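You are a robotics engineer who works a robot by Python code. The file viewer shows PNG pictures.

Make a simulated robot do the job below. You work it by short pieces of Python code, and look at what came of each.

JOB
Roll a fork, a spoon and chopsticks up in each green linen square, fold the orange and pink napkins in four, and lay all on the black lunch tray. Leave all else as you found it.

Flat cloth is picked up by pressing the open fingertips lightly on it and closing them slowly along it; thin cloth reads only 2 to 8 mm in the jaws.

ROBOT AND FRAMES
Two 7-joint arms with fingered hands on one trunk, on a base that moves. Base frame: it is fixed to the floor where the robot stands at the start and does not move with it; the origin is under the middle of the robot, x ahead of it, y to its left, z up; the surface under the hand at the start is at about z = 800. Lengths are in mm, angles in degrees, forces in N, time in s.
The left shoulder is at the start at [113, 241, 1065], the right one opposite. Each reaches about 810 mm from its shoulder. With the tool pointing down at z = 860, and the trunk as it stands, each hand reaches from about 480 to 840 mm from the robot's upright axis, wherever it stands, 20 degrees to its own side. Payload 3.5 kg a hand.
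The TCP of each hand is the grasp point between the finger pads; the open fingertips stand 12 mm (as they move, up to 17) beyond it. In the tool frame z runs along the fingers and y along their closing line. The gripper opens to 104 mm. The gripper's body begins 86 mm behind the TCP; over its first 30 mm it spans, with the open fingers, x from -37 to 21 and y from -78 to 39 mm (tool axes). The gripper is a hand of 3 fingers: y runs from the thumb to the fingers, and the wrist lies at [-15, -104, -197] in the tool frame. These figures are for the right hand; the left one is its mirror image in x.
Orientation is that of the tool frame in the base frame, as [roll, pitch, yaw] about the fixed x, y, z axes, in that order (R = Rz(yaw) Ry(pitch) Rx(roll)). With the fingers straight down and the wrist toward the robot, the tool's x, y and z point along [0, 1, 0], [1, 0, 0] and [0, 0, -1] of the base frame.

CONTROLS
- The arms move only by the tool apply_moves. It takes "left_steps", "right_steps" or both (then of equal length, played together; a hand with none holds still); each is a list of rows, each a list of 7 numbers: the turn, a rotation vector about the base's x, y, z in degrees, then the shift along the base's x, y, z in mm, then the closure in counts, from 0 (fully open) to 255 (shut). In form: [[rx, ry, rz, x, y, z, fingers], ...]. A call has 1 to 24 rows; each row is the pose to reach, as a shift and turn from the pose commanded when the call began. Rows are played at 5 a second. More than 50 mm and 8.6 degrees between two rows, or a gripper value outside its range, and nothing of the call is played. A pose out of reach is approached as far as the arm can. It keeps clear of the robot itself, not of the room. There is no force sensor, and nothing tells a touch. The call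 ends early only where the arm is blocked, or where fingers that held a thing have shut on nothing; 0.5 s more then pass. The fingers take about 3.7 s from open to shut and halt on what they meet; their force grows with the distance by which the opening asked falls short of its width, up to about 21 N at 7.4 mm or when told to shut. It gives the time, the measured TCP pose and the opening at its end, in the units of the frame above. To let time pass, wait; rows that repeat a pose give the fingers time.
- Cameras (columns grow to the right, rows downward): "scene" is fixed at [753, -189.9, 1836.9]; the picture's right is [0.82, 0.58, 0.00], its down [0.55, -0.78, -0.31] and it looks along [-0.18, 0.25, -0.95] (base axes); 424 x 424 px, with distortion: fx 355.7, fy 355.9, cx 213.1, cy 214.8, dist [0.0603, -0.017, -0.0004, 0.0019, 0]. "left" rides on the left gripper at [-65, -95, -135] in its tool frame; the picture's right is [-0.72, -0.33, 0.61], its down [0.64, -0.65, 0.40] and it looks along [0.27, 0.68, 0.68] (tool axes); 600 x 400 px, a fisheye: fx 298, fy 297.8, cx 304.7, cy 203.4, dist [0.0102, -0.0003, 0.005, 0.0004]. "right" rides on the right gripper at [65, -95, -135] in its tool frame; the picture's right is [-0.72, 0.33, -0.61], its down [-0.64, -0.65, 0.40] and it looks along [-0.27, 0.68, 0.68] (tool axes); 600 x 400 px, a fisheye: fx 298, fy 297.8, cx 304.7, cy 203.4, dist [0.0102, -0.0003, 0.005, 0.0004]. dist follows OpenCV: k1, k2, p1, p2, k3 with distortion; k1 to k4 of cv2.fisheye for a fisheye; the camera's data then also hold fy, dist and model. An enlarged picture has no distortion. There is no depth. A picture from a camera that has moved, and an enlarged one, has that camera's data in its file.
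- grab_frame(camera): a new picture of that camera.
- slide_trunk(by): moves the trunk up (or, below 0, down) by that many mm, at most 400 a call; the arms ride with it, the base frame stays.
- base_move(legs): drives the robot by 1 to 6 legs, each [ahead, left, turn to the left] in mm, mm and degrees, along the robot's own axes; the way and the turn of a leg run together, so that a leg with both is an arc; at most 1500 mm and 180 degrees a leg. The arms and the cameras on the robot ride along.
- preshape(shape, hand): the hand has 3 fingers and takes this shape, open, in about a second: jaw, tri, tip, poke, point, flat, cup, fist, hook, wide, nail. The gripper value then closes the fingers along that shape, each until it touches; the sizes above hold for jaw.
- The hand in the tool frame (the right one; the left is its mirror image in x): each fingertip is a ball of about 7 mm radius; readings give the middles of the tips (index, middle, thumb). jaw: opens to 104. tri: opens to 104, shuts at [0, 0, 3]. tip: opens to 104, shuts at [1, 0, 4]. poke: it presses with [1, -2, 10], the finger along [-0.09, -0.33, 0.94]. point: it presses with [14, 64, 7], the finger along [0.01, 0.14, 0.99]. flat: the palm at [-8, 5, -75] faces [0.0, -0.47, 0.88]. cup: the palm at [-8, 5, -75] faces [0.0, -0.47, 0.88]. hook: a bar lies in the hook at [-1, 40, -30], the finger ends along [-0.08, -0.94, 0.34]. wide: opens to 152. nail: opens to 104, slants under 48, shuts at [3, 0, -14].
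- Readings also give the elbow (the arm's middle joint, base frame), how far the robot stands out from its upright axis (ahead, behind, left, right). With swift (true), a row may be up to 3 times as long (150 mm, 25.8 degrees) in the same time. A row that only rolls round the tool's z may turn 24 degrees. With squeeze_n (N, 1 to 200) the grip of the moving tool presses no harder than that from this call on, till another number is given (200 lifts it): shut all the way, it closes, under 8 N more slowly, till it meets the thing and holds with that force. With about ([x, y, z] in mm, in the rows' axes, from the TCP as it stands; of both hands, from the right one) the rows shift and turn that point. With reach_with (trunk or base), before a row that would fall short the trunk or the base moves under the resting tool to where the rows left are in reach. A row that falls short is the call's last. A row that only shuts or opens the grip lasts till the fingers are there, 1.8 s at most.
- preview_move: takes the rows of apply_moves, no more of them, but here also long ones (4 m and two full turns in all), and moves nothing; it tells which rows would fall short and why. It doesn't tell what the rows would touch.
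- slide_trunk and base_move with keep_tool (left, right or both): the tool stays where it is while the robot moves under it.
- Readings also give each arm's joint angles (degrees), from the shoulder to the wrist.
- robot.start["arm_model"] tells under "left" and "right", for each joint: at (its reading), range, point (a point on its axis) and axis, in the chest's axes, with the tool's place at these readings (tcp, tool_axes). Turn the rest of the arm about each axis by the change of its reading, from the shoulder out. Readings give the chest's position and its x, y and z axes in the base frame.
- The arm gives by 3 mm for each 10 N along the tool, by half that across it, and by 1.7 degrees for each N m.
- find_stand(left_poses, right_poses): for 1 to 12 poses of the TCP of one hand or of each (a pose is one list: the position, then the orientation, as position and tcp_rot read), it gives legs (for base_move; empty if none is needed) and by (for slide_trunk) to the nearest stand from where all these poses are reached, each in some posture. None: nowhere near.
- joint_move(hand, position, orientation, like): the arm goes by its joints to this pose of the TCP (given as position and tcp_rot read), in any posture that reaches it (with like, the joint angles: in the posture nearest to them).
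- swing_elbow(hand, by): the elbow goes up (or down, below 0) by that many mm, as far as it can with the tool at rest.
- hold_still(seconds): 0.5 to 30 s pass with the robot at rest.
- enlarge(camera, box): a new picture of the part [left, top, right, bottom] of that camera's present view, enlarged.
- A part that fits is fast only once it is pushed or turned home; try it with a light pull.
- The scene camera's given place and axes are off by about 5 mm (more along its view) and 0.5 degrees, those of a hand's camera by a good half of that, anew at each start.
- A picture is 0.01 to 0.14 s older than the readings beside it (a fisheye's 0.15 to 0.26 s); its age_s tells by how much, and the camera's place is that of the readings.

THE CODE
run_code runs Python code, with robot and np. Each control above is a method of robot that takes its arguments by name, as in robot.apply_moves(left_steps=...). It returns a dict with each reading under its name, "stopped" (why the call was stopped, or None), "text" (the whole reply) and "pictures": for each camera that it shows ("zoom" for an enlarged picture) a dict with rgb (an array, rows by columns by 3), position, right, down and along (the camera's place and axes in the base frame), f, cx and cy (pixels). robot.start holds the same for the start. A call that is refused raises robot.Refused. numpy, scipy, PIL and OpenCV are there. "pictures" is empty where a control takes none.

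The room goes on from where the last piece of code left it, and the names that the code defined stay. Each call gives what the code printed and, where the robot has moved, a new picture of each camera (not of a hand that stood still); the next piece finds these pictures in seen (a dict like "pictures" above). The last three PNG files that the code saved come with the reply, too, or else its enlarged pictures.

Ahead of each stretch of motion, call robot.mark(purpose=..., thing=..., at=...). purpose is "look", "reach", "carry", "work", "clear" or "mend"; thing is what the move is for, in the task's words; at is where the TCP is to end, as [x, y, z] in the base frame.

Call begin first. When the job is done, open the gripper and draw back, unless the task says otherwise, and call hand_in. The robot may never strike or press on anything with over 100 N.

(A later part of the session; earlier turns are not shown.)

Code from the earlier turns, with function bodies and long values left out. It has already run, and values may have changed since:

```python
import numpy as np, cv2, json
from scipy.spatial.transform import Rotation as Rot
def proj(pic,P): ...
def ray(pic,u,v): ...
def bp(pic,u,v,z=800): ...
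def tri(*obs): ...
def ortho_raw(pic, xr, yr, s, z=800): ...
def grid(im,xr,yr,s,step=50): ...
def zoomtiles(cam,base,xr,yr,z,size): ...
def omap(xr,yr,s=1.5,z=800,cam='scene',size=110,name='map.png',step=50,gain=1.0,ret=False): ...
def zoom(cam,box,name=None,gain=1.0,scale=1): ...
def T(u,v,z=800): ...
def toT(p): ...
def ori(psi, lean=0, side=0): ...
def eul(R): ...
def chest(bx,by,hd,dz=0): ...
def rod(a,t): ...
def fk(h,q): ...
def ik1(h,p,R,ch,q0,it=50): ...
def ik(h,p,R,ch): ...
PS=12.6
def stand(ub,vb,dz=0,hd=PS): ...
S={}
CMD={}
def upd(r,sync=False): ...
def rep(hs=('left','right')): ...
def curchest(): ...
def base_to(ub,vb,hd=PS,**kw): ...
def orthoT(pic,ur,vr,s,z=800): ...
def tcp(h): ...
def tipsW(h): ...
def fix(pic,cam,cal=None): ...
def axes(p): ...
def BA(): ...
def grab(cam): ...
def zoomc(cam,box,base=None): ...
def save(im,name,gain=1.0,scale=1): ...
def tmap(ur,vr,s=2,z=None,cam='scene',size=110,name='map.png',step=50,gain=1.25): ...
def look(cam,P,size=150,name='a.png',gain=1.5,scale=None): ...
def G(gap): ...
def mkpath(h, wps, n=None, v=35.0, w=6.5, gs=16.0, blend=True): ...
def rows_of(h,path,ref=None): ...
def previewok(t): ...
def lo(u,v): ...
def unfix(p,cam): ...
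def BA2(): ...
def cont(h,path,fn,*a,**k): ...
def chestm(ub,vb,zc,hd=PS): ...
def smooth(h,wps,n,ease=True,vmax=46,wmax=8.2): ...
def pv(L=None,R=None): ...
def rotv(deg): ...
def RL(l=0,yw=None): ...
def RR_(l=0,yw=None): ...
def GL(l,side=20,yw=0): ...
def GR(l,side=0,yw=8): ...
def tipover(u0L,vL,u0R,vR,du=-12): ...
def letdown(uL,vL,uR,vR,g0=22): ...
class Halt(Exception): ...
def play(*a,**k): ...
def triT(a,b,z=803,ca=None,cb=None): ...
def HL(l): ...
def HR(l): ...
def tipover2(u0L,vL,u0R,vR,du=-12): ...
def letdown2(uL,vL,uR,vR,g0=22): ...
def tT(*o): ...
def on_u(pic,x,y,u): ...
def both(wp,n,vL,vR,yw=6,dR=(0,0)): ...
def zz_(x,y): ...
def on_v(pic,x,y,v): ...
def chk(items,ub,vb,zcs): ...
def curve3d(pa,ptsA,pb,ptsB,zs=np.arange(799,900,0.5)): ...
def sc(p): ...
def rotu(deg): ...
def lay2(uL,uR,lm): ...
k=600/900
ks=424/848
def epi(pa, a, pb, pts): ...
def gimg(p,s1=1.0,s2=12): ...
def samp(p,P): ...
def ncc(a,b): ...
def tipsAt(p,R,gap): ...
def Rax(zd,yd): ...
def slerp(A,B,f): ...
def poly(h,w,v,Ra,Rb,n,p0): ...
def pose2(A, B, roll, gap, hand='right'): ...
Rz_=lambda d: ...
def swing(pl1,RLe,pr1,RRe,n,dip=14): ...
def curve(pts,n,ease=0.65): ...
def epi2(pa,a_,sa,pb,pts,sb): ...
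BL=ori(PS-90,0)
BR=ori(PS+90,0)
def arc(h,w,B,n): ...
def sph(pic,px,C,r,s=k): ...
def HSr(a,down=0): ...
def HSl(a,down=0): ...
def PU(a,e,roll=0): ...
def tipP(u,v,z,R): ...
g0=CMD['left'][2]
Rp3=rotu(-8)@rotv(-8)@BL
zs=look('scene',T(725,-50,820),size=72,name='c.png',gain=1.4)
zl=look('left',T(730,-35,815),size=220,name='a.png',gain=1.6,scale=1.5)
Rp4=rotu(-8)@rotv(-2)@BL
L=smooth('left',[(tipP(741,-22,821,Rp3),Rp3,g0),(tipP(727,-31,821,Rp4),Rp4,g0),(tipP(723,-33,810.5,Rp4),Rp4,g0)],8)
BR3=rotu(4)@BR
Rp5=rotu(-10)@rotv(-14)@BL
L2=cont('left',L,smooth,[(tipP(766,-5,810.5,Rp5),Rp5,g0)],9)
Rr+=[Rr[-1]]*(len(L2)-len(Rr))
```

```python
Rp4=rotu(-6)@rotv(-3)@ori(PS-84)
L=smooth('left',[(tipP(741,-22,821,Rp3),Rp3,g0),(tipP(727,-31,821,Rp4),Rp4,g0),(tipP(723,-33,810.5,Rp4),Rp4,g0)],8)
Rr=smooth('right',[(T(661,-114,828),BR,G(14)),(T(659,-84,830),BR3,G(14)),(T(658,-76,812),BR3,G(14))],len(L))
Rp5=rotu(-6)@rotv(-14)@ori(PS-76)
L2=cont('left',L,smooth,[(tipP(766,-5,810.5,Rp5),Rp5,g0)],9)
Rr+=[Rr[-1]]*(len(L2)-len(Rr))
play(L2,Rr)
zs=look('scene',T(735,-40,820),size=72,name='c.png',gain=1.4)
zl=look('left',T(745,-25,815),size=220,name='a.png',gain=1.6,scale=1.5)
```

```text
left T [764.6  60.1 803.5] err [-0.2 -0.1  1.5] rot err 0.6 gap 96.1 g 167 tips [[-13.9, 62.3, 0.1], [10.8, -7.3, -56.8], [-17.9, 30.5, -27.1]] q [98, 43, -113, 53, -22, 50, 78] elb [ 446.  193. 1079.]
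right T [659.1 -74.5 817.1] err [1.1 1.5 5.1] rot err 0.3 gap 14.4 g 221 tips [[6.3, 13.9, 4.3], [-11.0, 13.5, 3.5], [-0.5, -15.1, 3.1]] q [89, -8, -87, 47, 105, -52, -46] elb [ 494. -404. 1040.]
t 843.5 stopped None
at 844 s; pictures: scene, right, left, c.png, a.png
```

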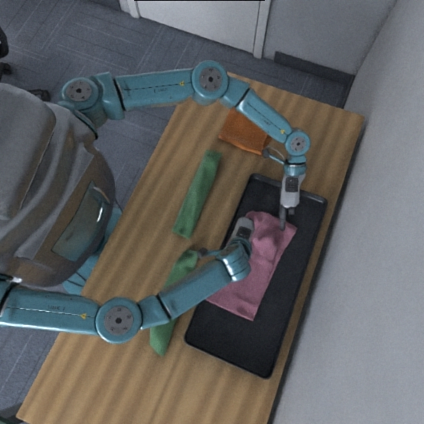

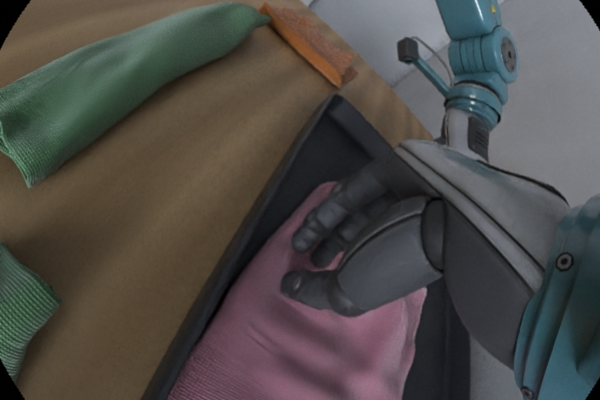

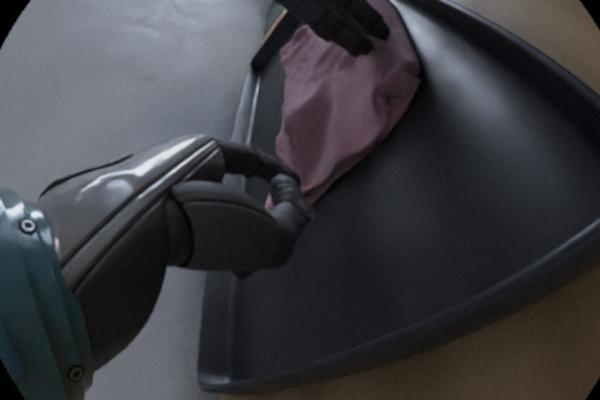

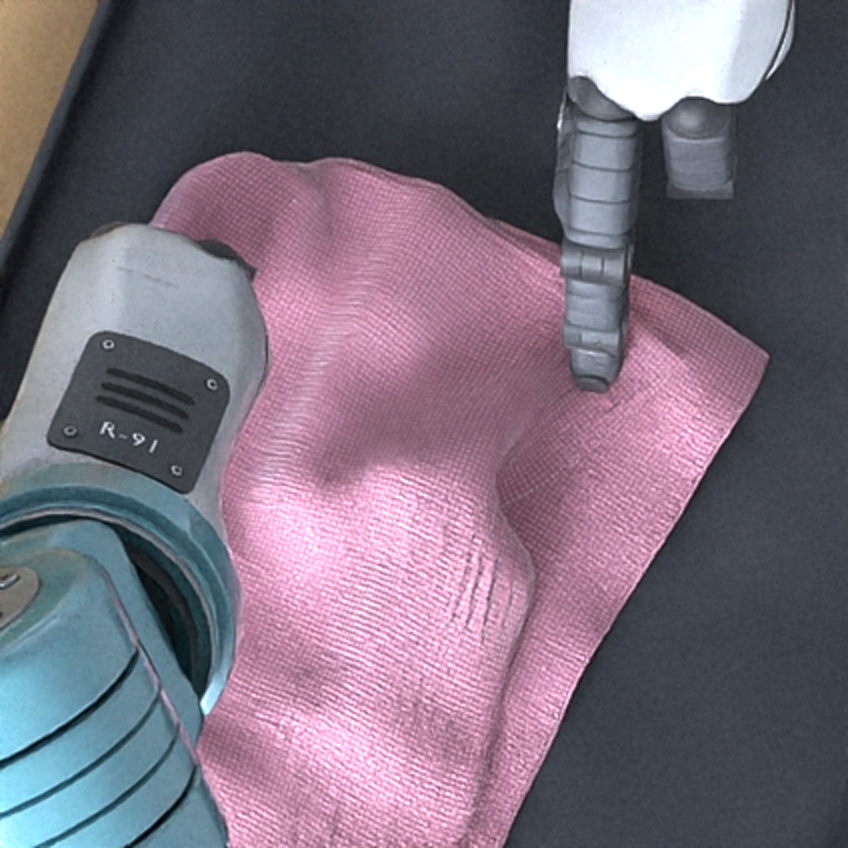

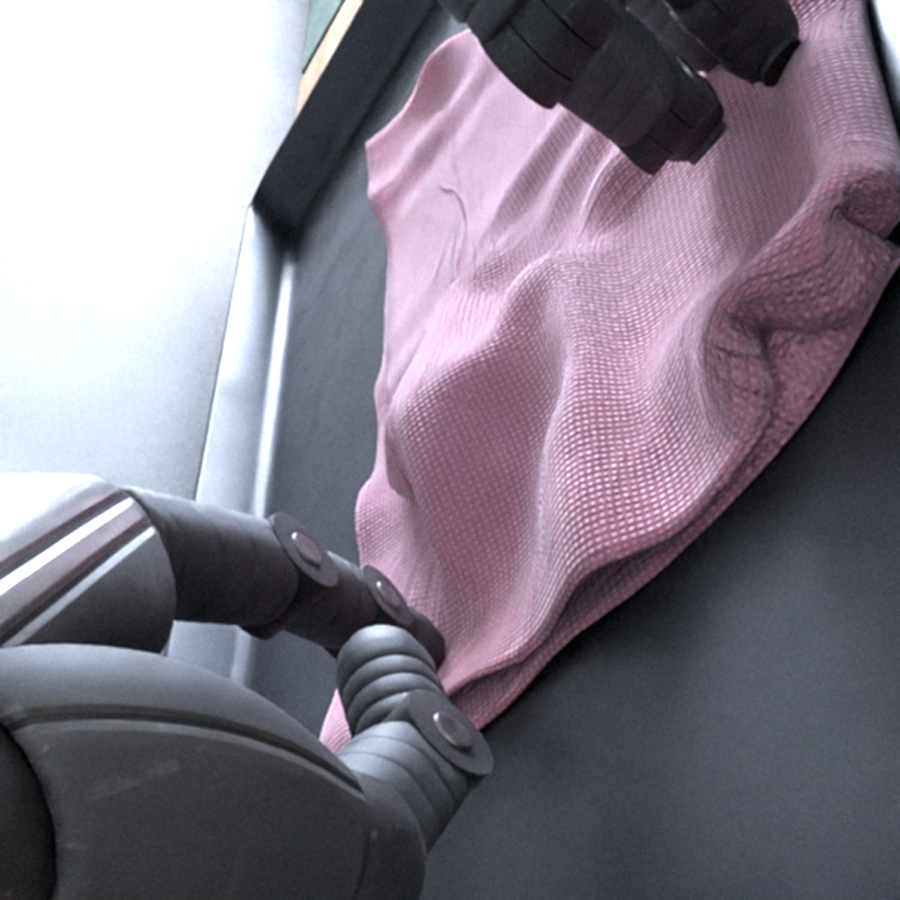

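```python
Rp6=rotu(-6)@rotv(-17)@ori(PS-73)
L=smooth('left',[(tipP(783,1,810.7,Rp6),Rp6,g0)],4)
Rr=mkpath('right',[(T(658,-76,813.5),BR3,G(14),len(L))])
L=cont('left',L,smooth,[(tipP(782,3,830,Rp6),Rp6,g0),(tipP(745,30,875,Rp5),Rp5,g0)],8)
Rr=cont('right',Rr,smooth,[(T(660,-82,838),BR3,G(14)),(T(685,-180,858),BR,G(16)),(T(700,-255,845),BR,G(18))],8)
while len(L)<len(Rr): L.append(L[-1])
while len(Rr)<len(L): Rr.append(Rr[-1])
play(L,Rr)
zs=look('scene',T(735,-60,820),size=90,name='c.png',gain=1.4)
tmap((590,890),(-430,140),s=2,z=806,name='map.png')
```

```text
left T [743.6  94.5 866.4] err [-0.2 -0.8 -0.1] rot err 0.4 gap 0.0 g 167 tips [[-15.2, 63.2, 0.7], [10.8, -7.3, -56.8], [-17.9, 30.5, -27.1]] q [108, 52, -116, 62, -27, 53, 84] elb [ 415.  228. 1117.]
right T [ 701.4 -254.4  845.6] err [1.4 0.6 0.6] rot err 0.2 gap 15.5 g 211 tips [[6.5, 16.2, 3.4], [-10.8, 15.7, 4.0], [-0.3, -16.9, 3.9]] q [93, 17, -86, 62, 110, -62, -53] elb [ 500. -535. 1061.]
t 846.3 stopped None
at 846 s; pictures: scene, right, left, c.png, map.png
```

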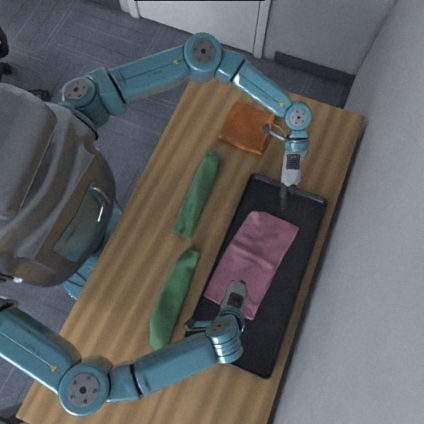

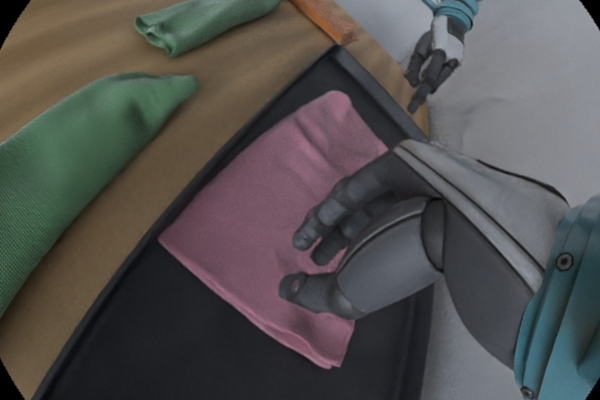

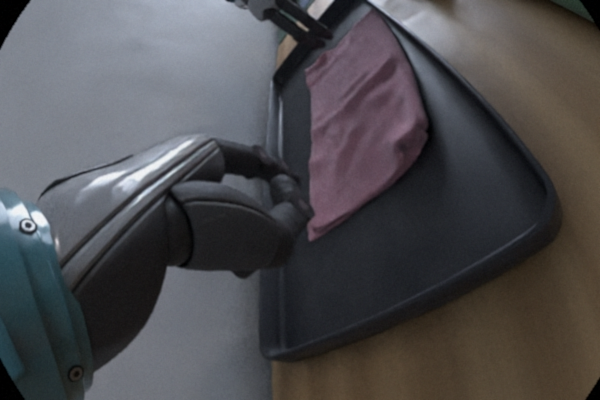

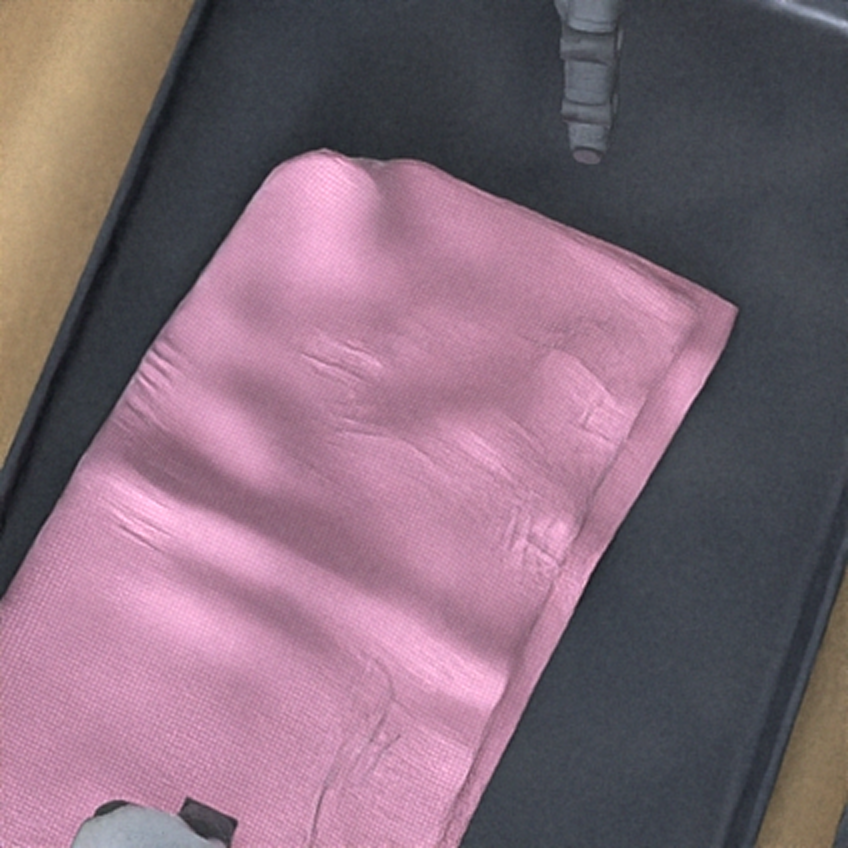

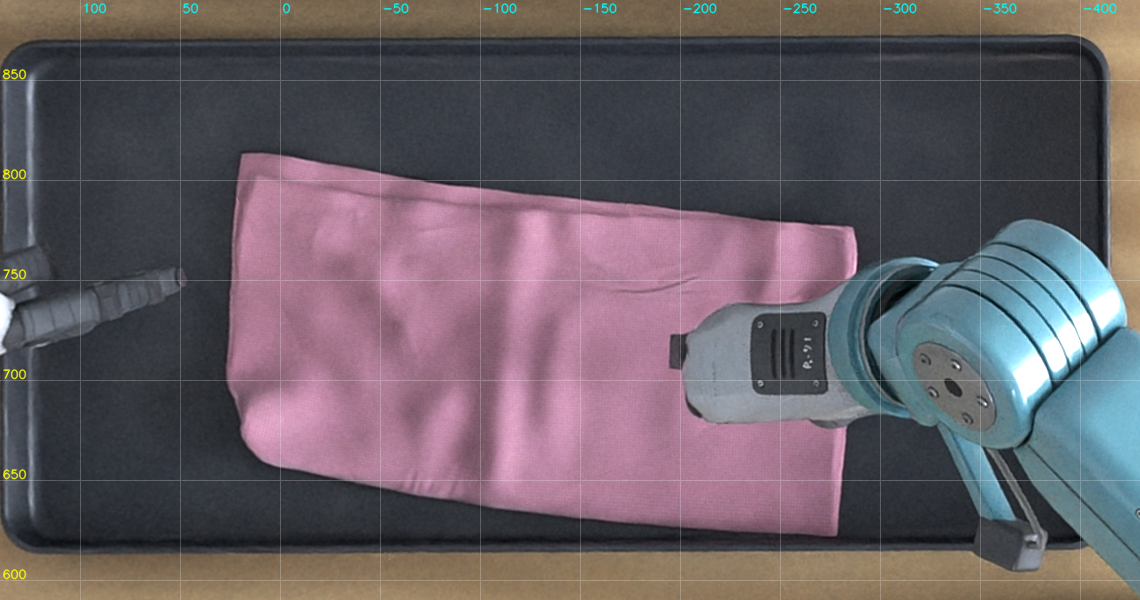

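```python
robot.mark(purpose='work',thing='pink napkin: slide the strip to its place',at=[float(x) for x in T(699,-340,813)])
Rr=smooth('right',[(T(700,-250,813),BR,G(18))],4)
Rr=cont('right',Rr,smooth,[(T(698,-340,813),BR,G(18))],10)
Rr=cont('right',Rr,smooth,[(T(700,-338,835),BR,G(22)),(T(725,-290,880),rotv(-6)@BR,G(34))],6)
play(None,Rr)
r=robot.preshape(shape='jaw',hand='left'); upd(r,True); rep()
tmap((590,890),(-430,140),s=2,z=806,name='map.png')
```

```text
right T [ 725.6 -289.6  879.4] err [ 0.6  0.4 -0.6] rot err 0.2 gap 29.9 g 172 tips [[5.1, 23.0, 5.7], [-11.0, 24.2, 4.4], [-0.6, -24.4, 2.6]] q [96, 22, -84, 65, 109, -63, -56] elb [ 495. -562. 1076.]
t 851.5 stopped None
left T [744.3  94.9 866.5] err [0. 0. 0.] rot err 0.0 gap 96.1 g 167 tips [[-5.7, 58.7, 2.5], [10.6, 50.1, 4.9], [-0.8, -54.7, 2.5]] q [108, 52, -116, 62, -27, 53, 84] elb [ 416.  228. 1117.]
right T [ 725.7 -289.4  879.3] err [0. 0. 0.] rot err 0.0 gap 29.9 g 172 tips [[5.1, 23.0, 5.7], [-11.0, 24.2, 4.4], [-0.6, -24.4, 2.6]] q [96, 22, -84, 65, 109, -63, -56] elb [ 495. -562. 1076.]
t 852.4 stopped None
at 853 s; pictures: scene, right, left, map.png
```

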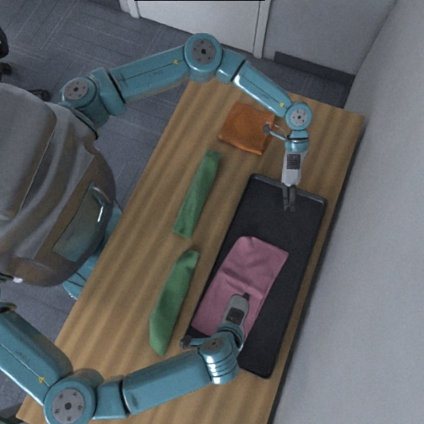

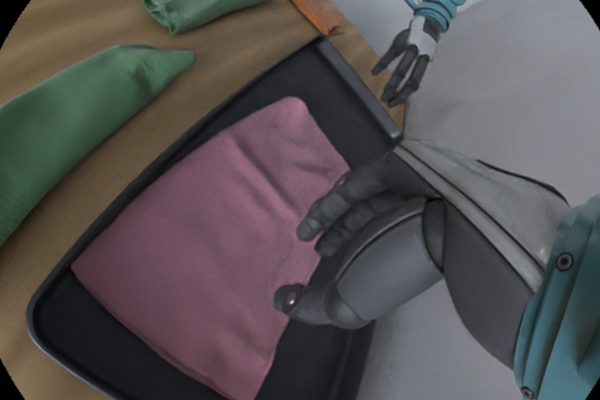

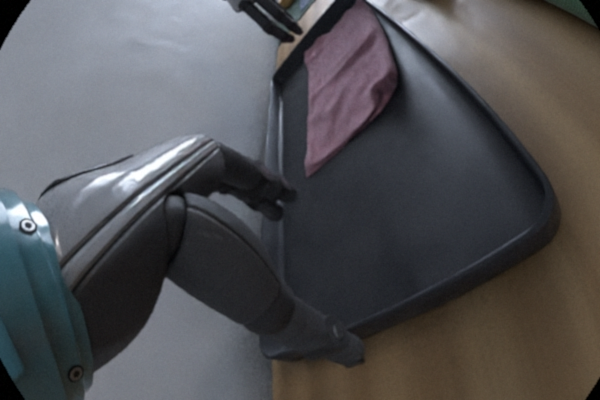

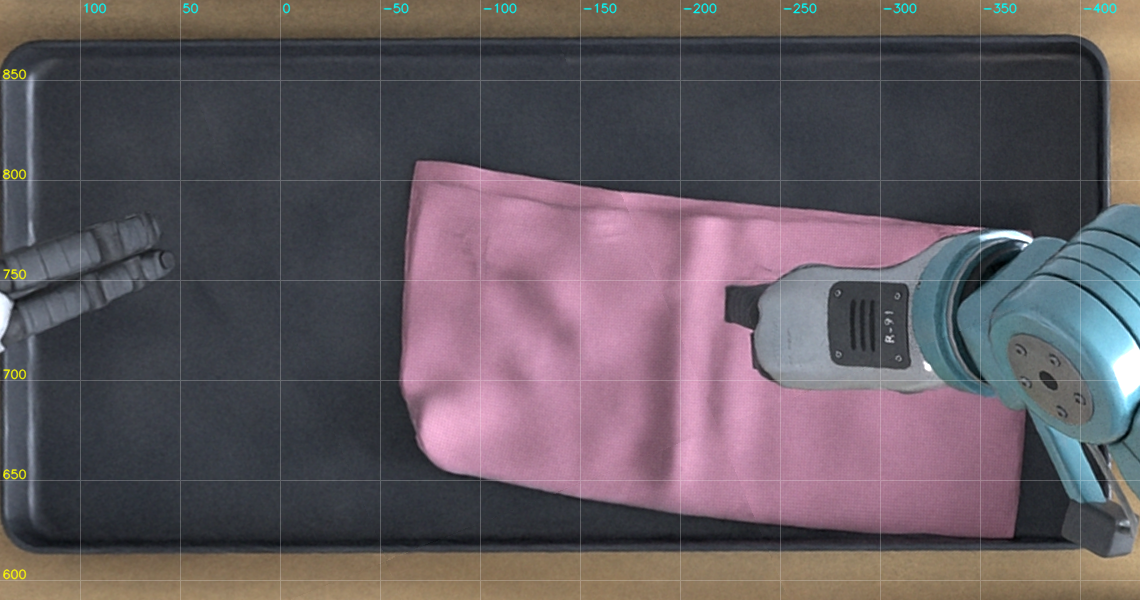

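```python
for ln in (0,-8,-14,-20):
    for yw in (0,-8,-16):
        Rq=rotv(ln)@ori(PS+90+yw)
        print(ln,yw,end=' '); chk([('right',T(772,-80,812.5),Rq),('right',T(760,-215,955),Rq),('right',T(750,-345,825),rotu(15)@Rq)],109,-234,[1111])
for ln in (0,-8):
    Rq=rotv(ln)@ori(PS-90-5)
    chk([('left',T(676,-95,812.5),Rq),('left',T(660,-215,950),rotu(-5)@Rq),('left',T(645,-335,825),rotu(-5)@Rq),('left',T(645,-335,825),rotu(-20)@Rq)],109,-234,[1111])
zl=look('left',T(730,-70,810),size=200,name='a.png',gain=1.6,scale=1.5)
```

```text
0 0 1111 r:e77/m0j2 r:e6/m11j4 r:e0/m34j6
0 -8 1111 r:e70/m0j2 r:e0/m21j2 r:e0/m40j6
0 -16 1111 r:e47/m5j2 r:e0/m26j2 r:e0/m45j6
-8 0 1111 r:e57/m0j2 r:e0/m25j2 r:e0/m42j6
-8 -8 1111 r:e36/m0j2 r:e0/m29j2 r:e0/m48j2
-8 -16 1111 r:e23/m2j2 r:e0/m32j2 r:e0/m50j2
-14 0 1111 r:e29/m3j2 r:e0/m30j2 r:e0/m49j2
-14 -8 1111 r:e47/m0j2 r:e0/m33j2 r:e0/m51j2
-14 -16 1111 r:e9/m0j2 r:e0/m35j2 r:e0/m54j2
-20 0 1111 r:e13/m1j2 r:e0/m34j2 r:e0/m52j2
-20 -8 1111 r:e3/m0j2 r:e0/m36j2 r:e0/m55j2
-20 -16 1111 r:e0/m7j2 r:e0/m38j2 r:e0/m58j2
1111 l:e0/m39j6 l:e0/m38j6 l:e0/m27j2 l:e0/m31j2
1111 l:e0/m45j6 l:e0/m44j6 l:e0/m31j2 l:e0/m36j2
at 853 s; pictures: a.png
```

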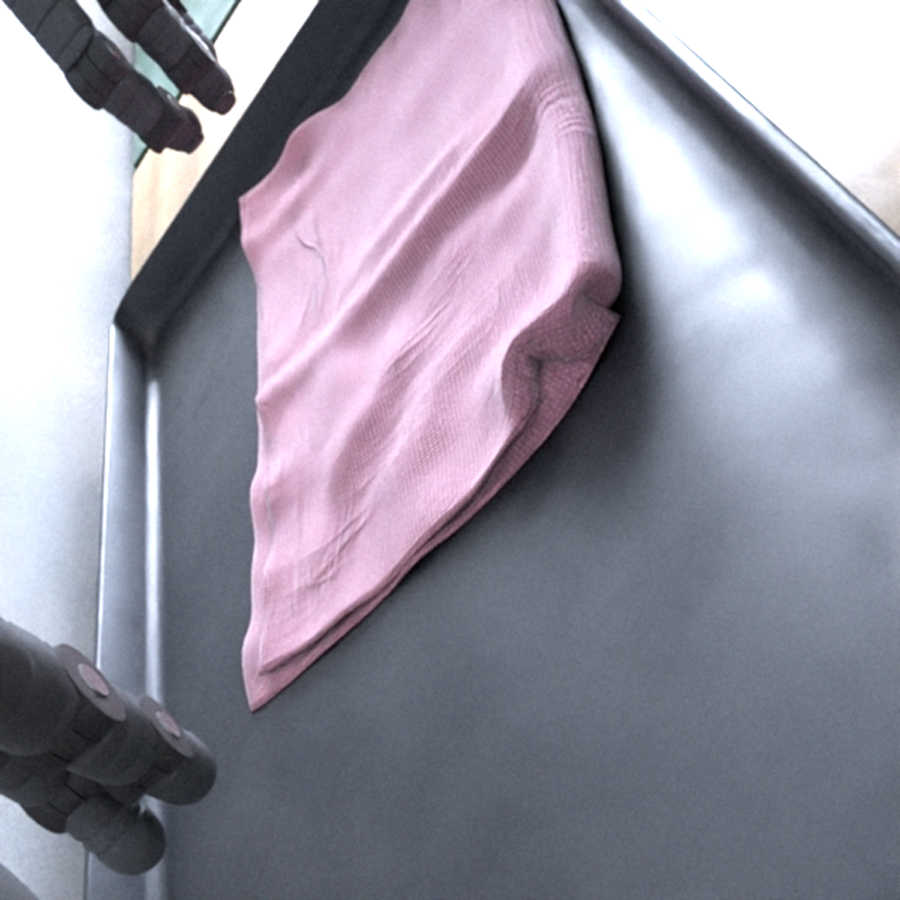

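```python
CMD['left'][2]=20
BRq=ori(PS+90-4)
RS=rotu(-33)@rotv(-15)@ori(PS-92)
robot.mark(purpose='reach',thing='pink napkin: creased corner',at=[float(x) for x in T(662,-82,812.5)])
Rr=smooth('right',[(T(690,-160,875),BRq,G(42)),(T(663,-84,845),BRq,G(42)),(T(662,-82,812.5),BRq,G(42))],12)
L=smooth('left',[(T(738,25,862),RS,G(42))],len(Rr))
pv(L,Rr)
play(L,Rr)
zr=look('right',T(665,-80,812),size=150,name='b.png',gain=1.2,scale=1.5)
zl=look('left',T(690,-70,815),size=170,name='a.png',gain=1.8,scale=1.5)
```

```text
every row is in reach
left T [737.5  25.3 862.4] err [-0.5  0.3  0.4] rot err 0.6 gap 40.3 g 152 tips [[-5.6, 27.0, 3.7], [11.4, 26.7, 4.3], [0.0, -27.4, 3.4]] q [91, 44, -100, 45, -8, 73, 61] elb [ 440.  195. 1055.]
right T [661.9 -81.5 816.2] err [-0.1  0.5  3.7] rot err 0.3 gap 39.2 g 152 tips [[6.7, 26.7, 4.4], [-10.8, 28.0, 3.3], [-0.2, -29.1, 2.9]] q [92, -8, -92, 48, 104, -52, -38] elb [ 496. -402. 1052.]
t 855.5 stopped None
at 856 s; pictures: scene, right, left, b.png, a.png
```

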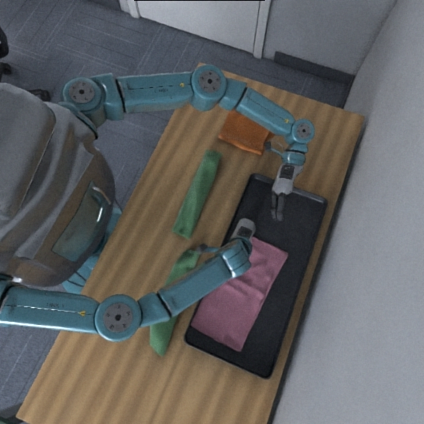

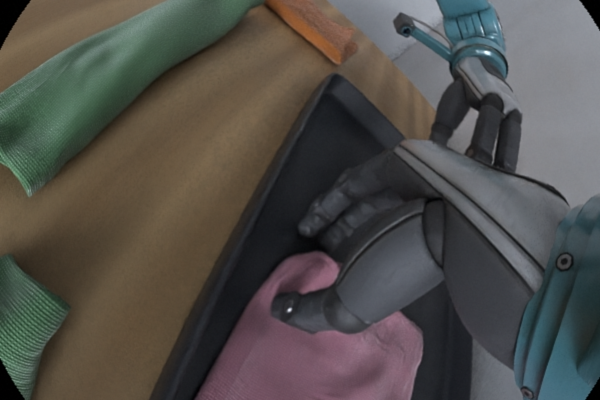

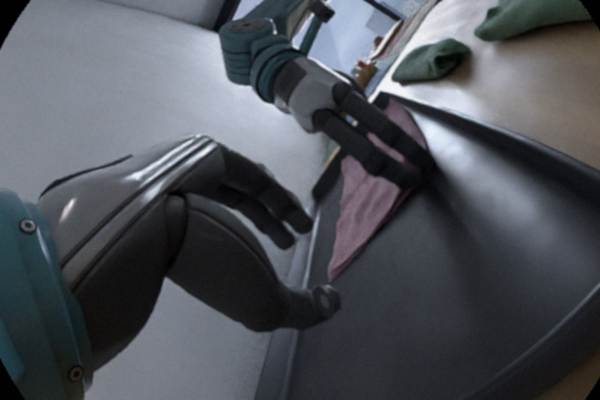

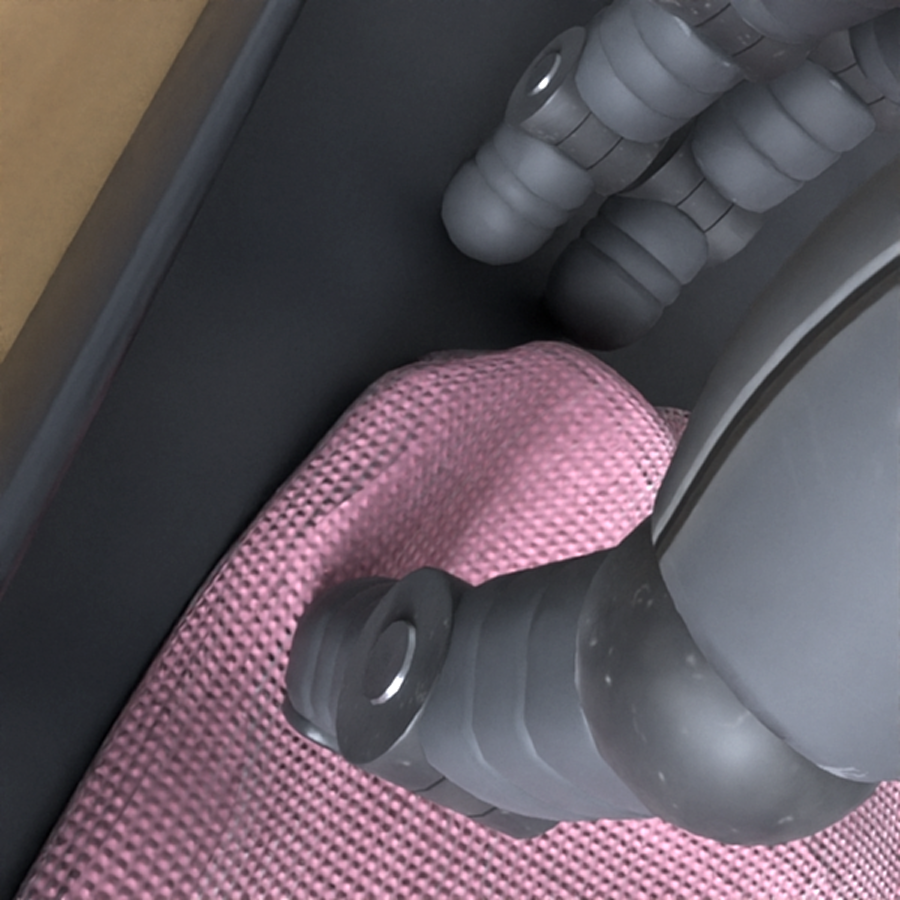

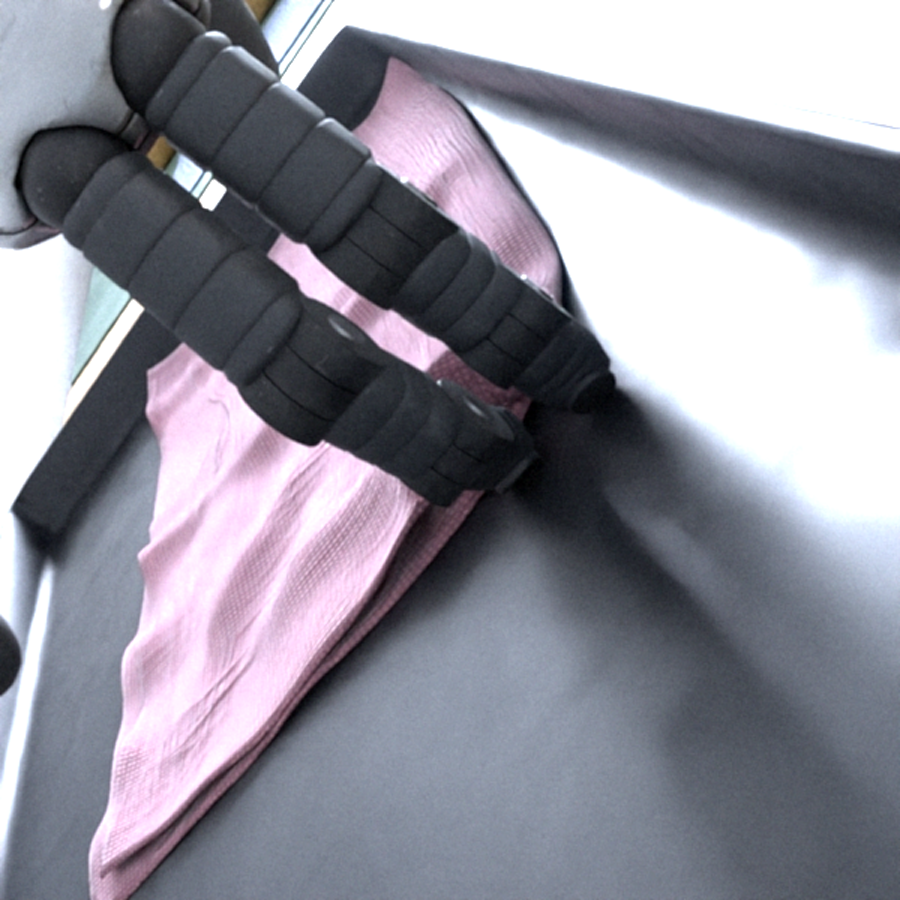

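```python
robot.mark(purpose='work',thing='pink napkin: lift the creased corner',at=[float(x) for x in T(668,-94,864)])
Rr=mkpath('right',[(T(662,-89,813),BRq,255,11),(None,None,255,2)])
Rr=cont('right',Rr,smooth,[(T(668,-95,864),BRq,255)],7)
play(None,Rr,squeeze_n=18)
zl=look('left',T(715,-75,830),size=210,name='a.png',gain=2.0,scale=1.5)
zs=look('scene',T(745,-90,820),size=72,name='c.png',gain=1.4)
```

```text
right T [667.8 -95.9 864.1] err [-0.2 -0.9  0.1] rot err 0.3 gap 5.8 g 255 tips [[5.1, 10.6, 4.4], [-11.2, 7.7, 3.2], [1.1, -3.8, 1.0]] q [96, -5, -89, 53, 104, -56, -35] elb [ 504. -421. 1076.]
t 861.3 stopped None
at 861 s; pictures: scene, right, a.png, c.png
```

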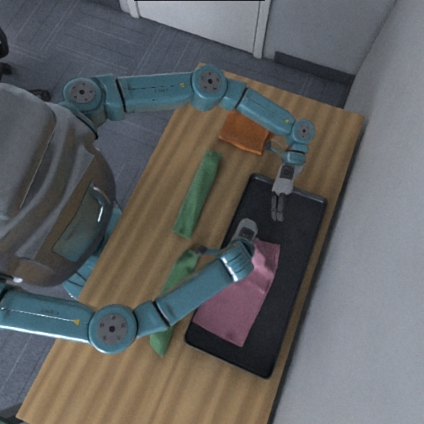

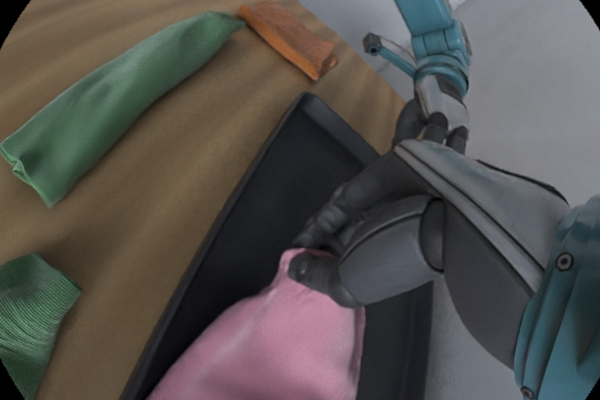

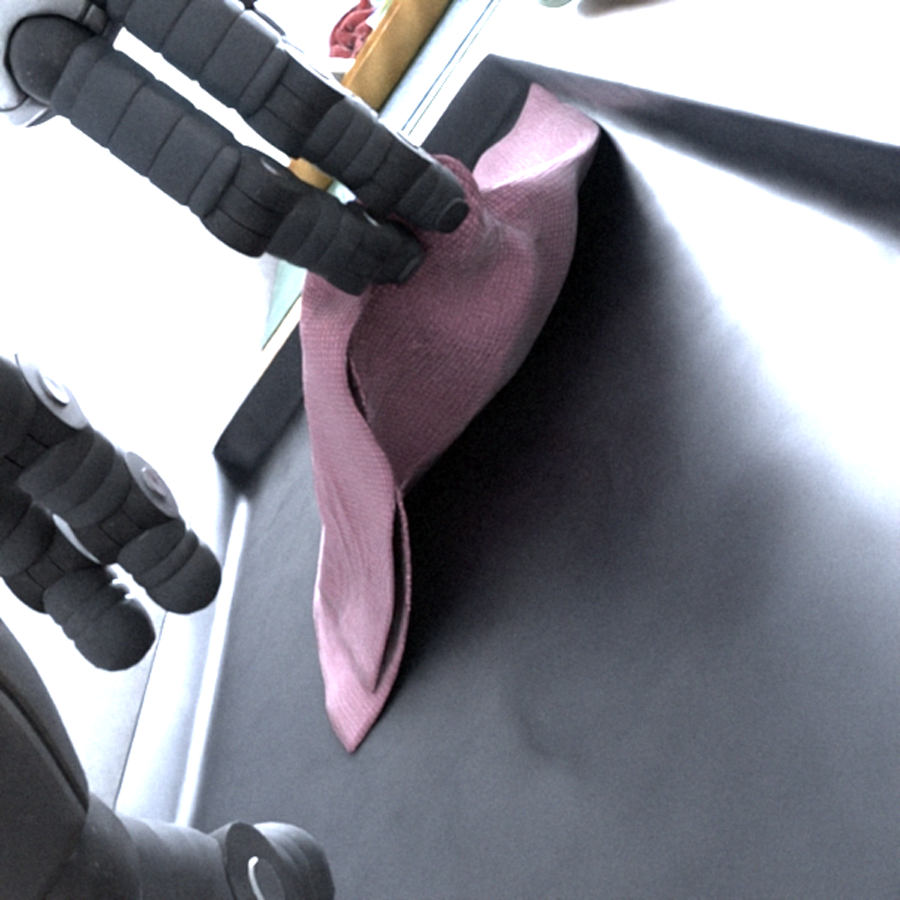

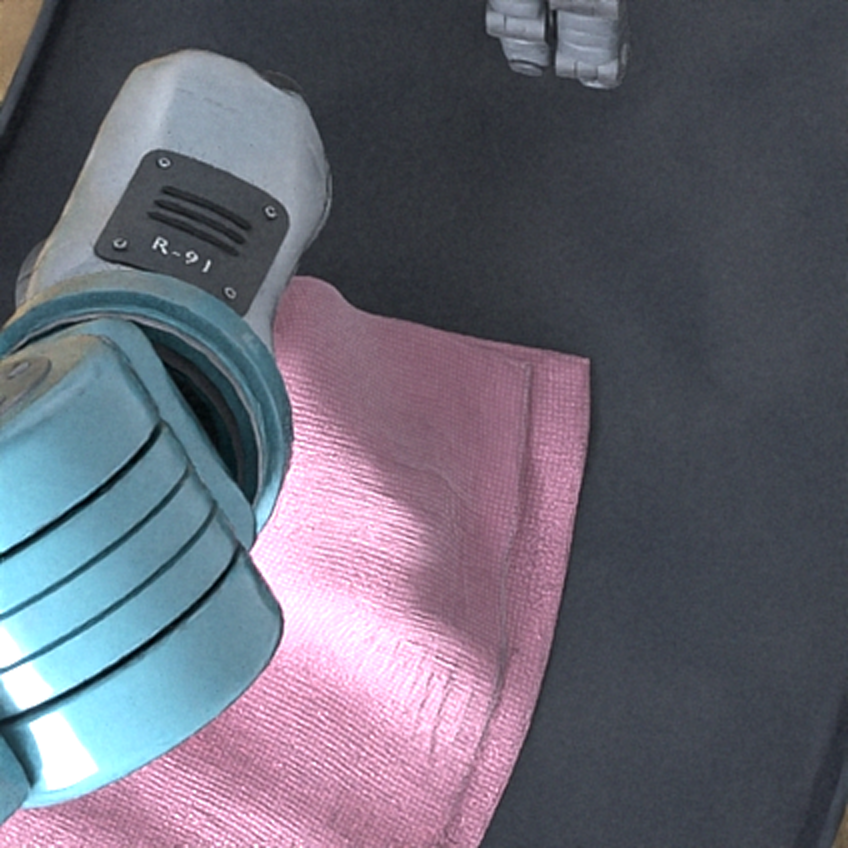

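```python
poly=[(275,330),(295,278),(325,283),(355,310),(420,325),(500,342),(590,358)]
for a in [(350,350),(356,400),(380,445),(398,490),(410,560),(408,640),(385,705),(353,752)]:
    print(a,epi2(zl,a,k,zs,poly,ks))
print('top corner',tT((zl,373*k,692*k),(zs,530*ks,363*ks)))
print(np.round(toT(zl['position'])))
```

```text
(350, 350) (array([700.2, -75.5, 856.8]), 0.0, array([294., 280.]))
(356, 400) (array([708.2, -71.6, 849.5]), 0.0, array([327., 285.]))
(380, 445) (array([714. , -70.8, 838.6]), 0.0, array([346., 302.]))
(398, 490) (array([720.3, -68.7, 829.1]), 0.0, array([369., 313.]))
(410, 560) (array([731.6, -63.8, 817.6]), 0.1, array([412., 323.]))
(408, 640) (array([747.3, -58.2, 807.2]), 0.2, array([473., 336.]))
(385, 705) (array([763. , -53.9, 802.6]), 0.1, array([534., 348.]))
(353, 752) (array([777.1, -50.8, 802.1]), 0.1, array([590., 358.]))
top corner (array([763.6, -58.5, 805.1]), [0.5, 0.5])
[643. 172. 901.]
at 861 s; pictures: none, as the robot has not moved
```

```python
RC=Rax([0.30,-0.66,-0.69],[0.90,-0.03,0.42])
print(np.round([toT(RC[:,i]*100) for i in range(3)]),'wrist',np.round(toT(T(725,-85,832)+RC@np.array([15,-104,-197.]))))
robot.mark(purpose='reach',thing='pink napkin: far corner',at=[float(x) for x in T(725,-85,832)])
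L=smooth('left',[(T(712,-8,862),RC,G(42))],10)
Rr=smooth('right',[(T(686,-112,908),rotu(10)@BRq,255)],len(L))
pv(L,Rr)
play(L,Rr)
zl=look('left',T(720,-80,840),size=210,name='a.png',gain=2.0,scale=1.5)
zs=look('scene',T(735,-90,830),size=72,name='c.png',gain=1.4)
```

```text
[[ 30.  75. -59.]
 [ 91.  -3.  42.]
 [ 30. -66. -69.]] wrist [576.  59. 915.]
every row is in reach
left T [712.1  -7.2 861.8] err [ 0.1  0.8 -0.2] rot err 0.2 gap 42.1 g 152 tips [[-5.3, 27.8, 4.1], [10.5, 27.8, 4.2], [-0.2, -28.7, 3.4]] q [68, 66, -78, 101, 30, -2, 81] elb [ 333.  272. 1031.]
right T [ 685.8 -112.5  907.9] err [-0.2 -0.5 -0.1] rot err 0.5 gap 5.8 g 255 tips [[4.7, 10.2, 2.5], [-11.2, 7.7, 3.2], [1.1, -3.8, 1.0]] q [96, 2, -83, 57, 110, -54, -41] elb [ 508. -458. 1078.]
t 864.5 stopped None
at 865 s; pictures: scene, right, left, a.png, c.png
```

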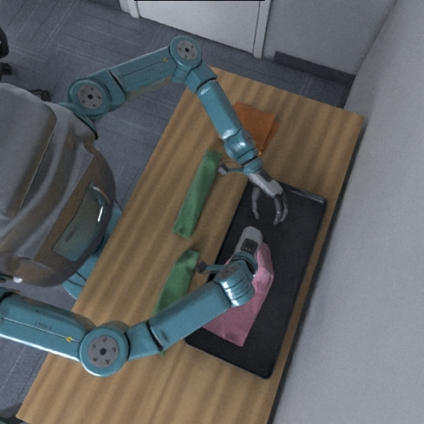

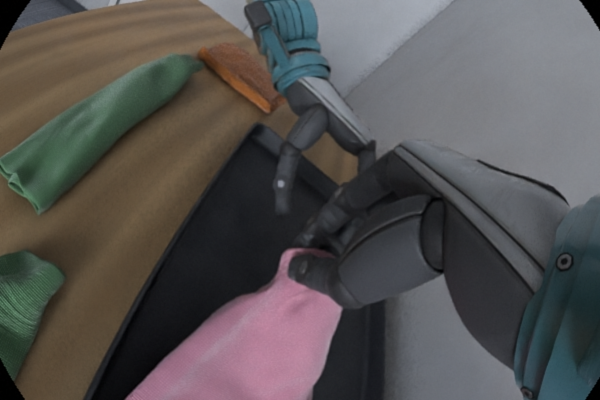

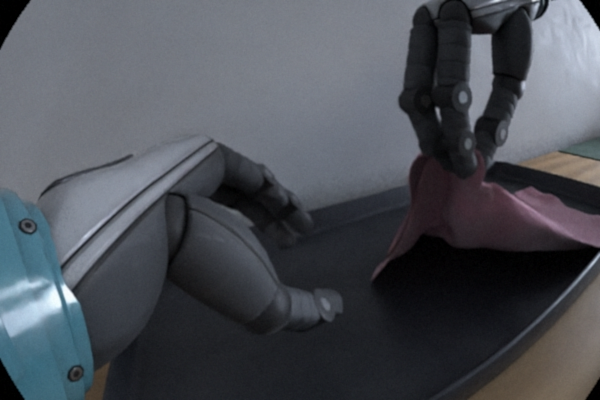

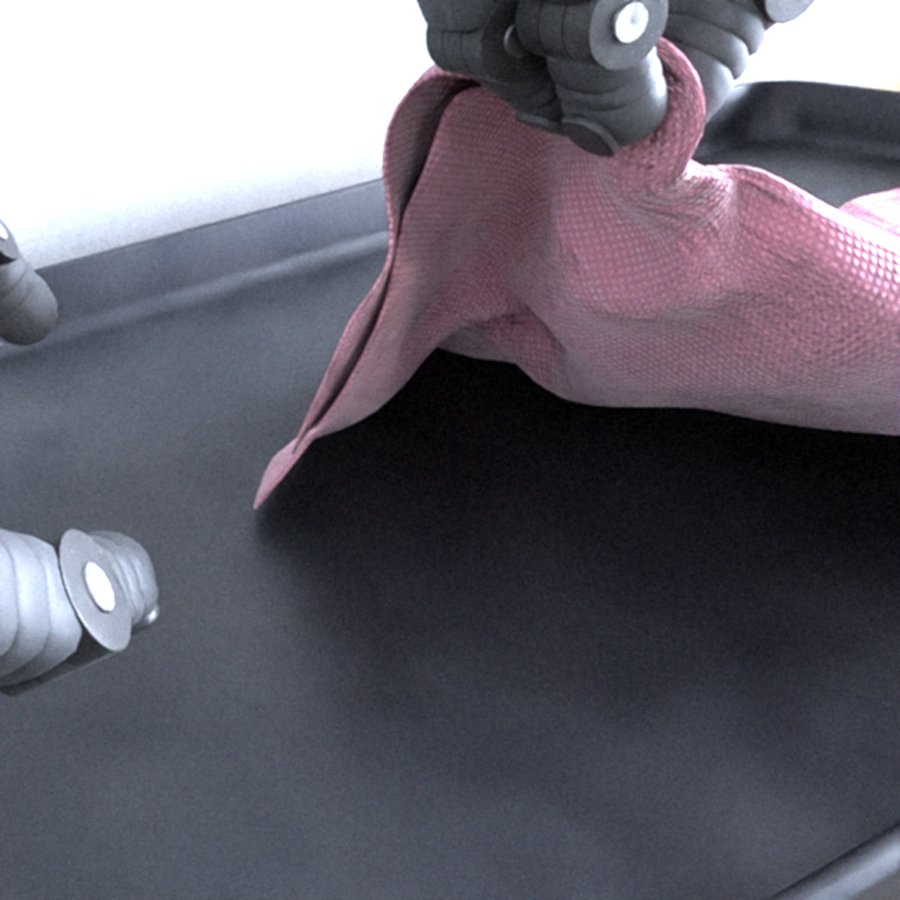

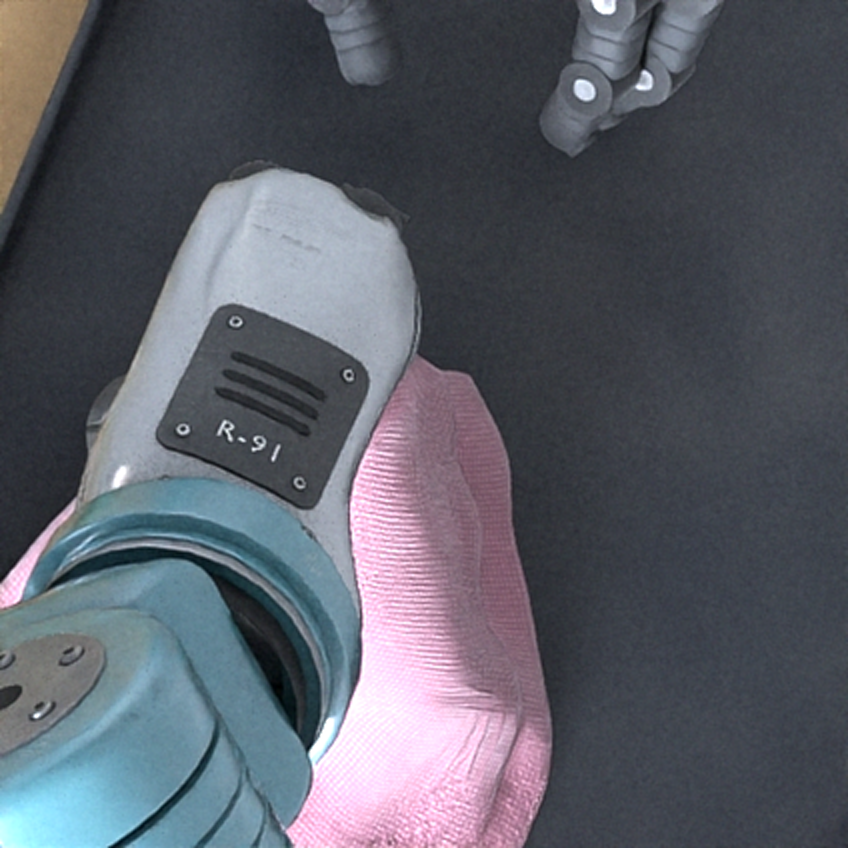

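```python
print('low',tT((zl,256*k,508*k),(zs,468*ks,374*ks)))
poly=[(468,374),(443,371),(417,355)]
for a in [(295,450),(310,420),(340,340),(385,270)]:
    print(a,epi2(zl,a,k,zs,poly,ks))
for p in [(500,430),(512,480),(530,630)]: print('hem',np.round(toT(bp(zs,p[0]*ks,p[1]*ks,805))))
for p in [(455,440),(478,510),(485,610)]: print('top hem',np.round(toT(bp(zs,p[0]*ks,p[1]*ks,818))))
print(np.round(toT(zl['position'])))
for P in [(720,-85,835),(722,-90,830),(715,-80,850)]: print(P,np.round(proj(zl,T(*P))/k))
```

```text
low (array([739.7, -64.8, 805.7]), [0.5, 0.5])
(295, 450) (array([733.1, -71.5, 823.3]), 0.0, array([445., 371.]))
(310, 420) (array([729.9, -73.7, 832.2]), 0.0, array([434., 366.]))
(340, 340) (array([724.7, -78.5, 852.9]), 0.0, array([418., 356.]))
(385, 270) (array([722.1, -84.9, 868.9]), 2.7, array([417., 355.]))
hem [752. -76. 805.]
hem [759. -87. 805.]
hem [ 776. -121.  805.]
top hem [742. -86. 818.]
top hem [ 753. -100.  818.]
top hem [ 763. -123.  818.]
[564.  35. 951.]
(720, -85, 835) [381. 415.]
(722, -90, 830) [395. 424.]
(715, -80, 850) [376. 368.]
at 865 s; pictures: none, as the robot has not moved
```

```python
RC2=Rax([0.36,-0.66,-0.66],[0.90,0.10,0.40])
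Pg=np.array([736,-88,840.])
L=smooth('left',[(T(720,-50,850),RC2,G(42)),(T(*Pg),RC2,G(38))],7)
Rr=smooth('right',[(T(685,-113,908),rotu(16)@BRq,255)],len(L))
play(L,Rr)
zl=look('left',T(735,-88,838),size=170,name='a.png',gain=2.0,scale=1.5)
zs=look('scene',T(735,-90,830),size=60,name='c.png',gain=1.4)
```

```text
left T [736.  -87.6 840.2] err [0.  0.4 0.2] rot err 0.5 gap 37.4 g 162 tips [[-6.0, 26.1, 4.2], [12.2, 24.2, 4.7], [-0.4, -25.9, 2.7]] q [49, 48, -54, 101, 17, -20, 83] elb [353. 215. 943.]
right T [ 685.2 -113.1  908.3] err [ 0.2 -0.1  0.3] rot err 0.4 gap 5.8 g 255 tips [[4.7, 10.2, 2.5], [-11.2, 7.7, 3.2], [1.1, -3.8, 1.0]] q [92, 6, -80, 61, 111, -51, -44] elb [ 506. -476. 1061.]
t 866.4 stopped None
at 866 s; pictures: scene, right, left, a.png, c.png
```

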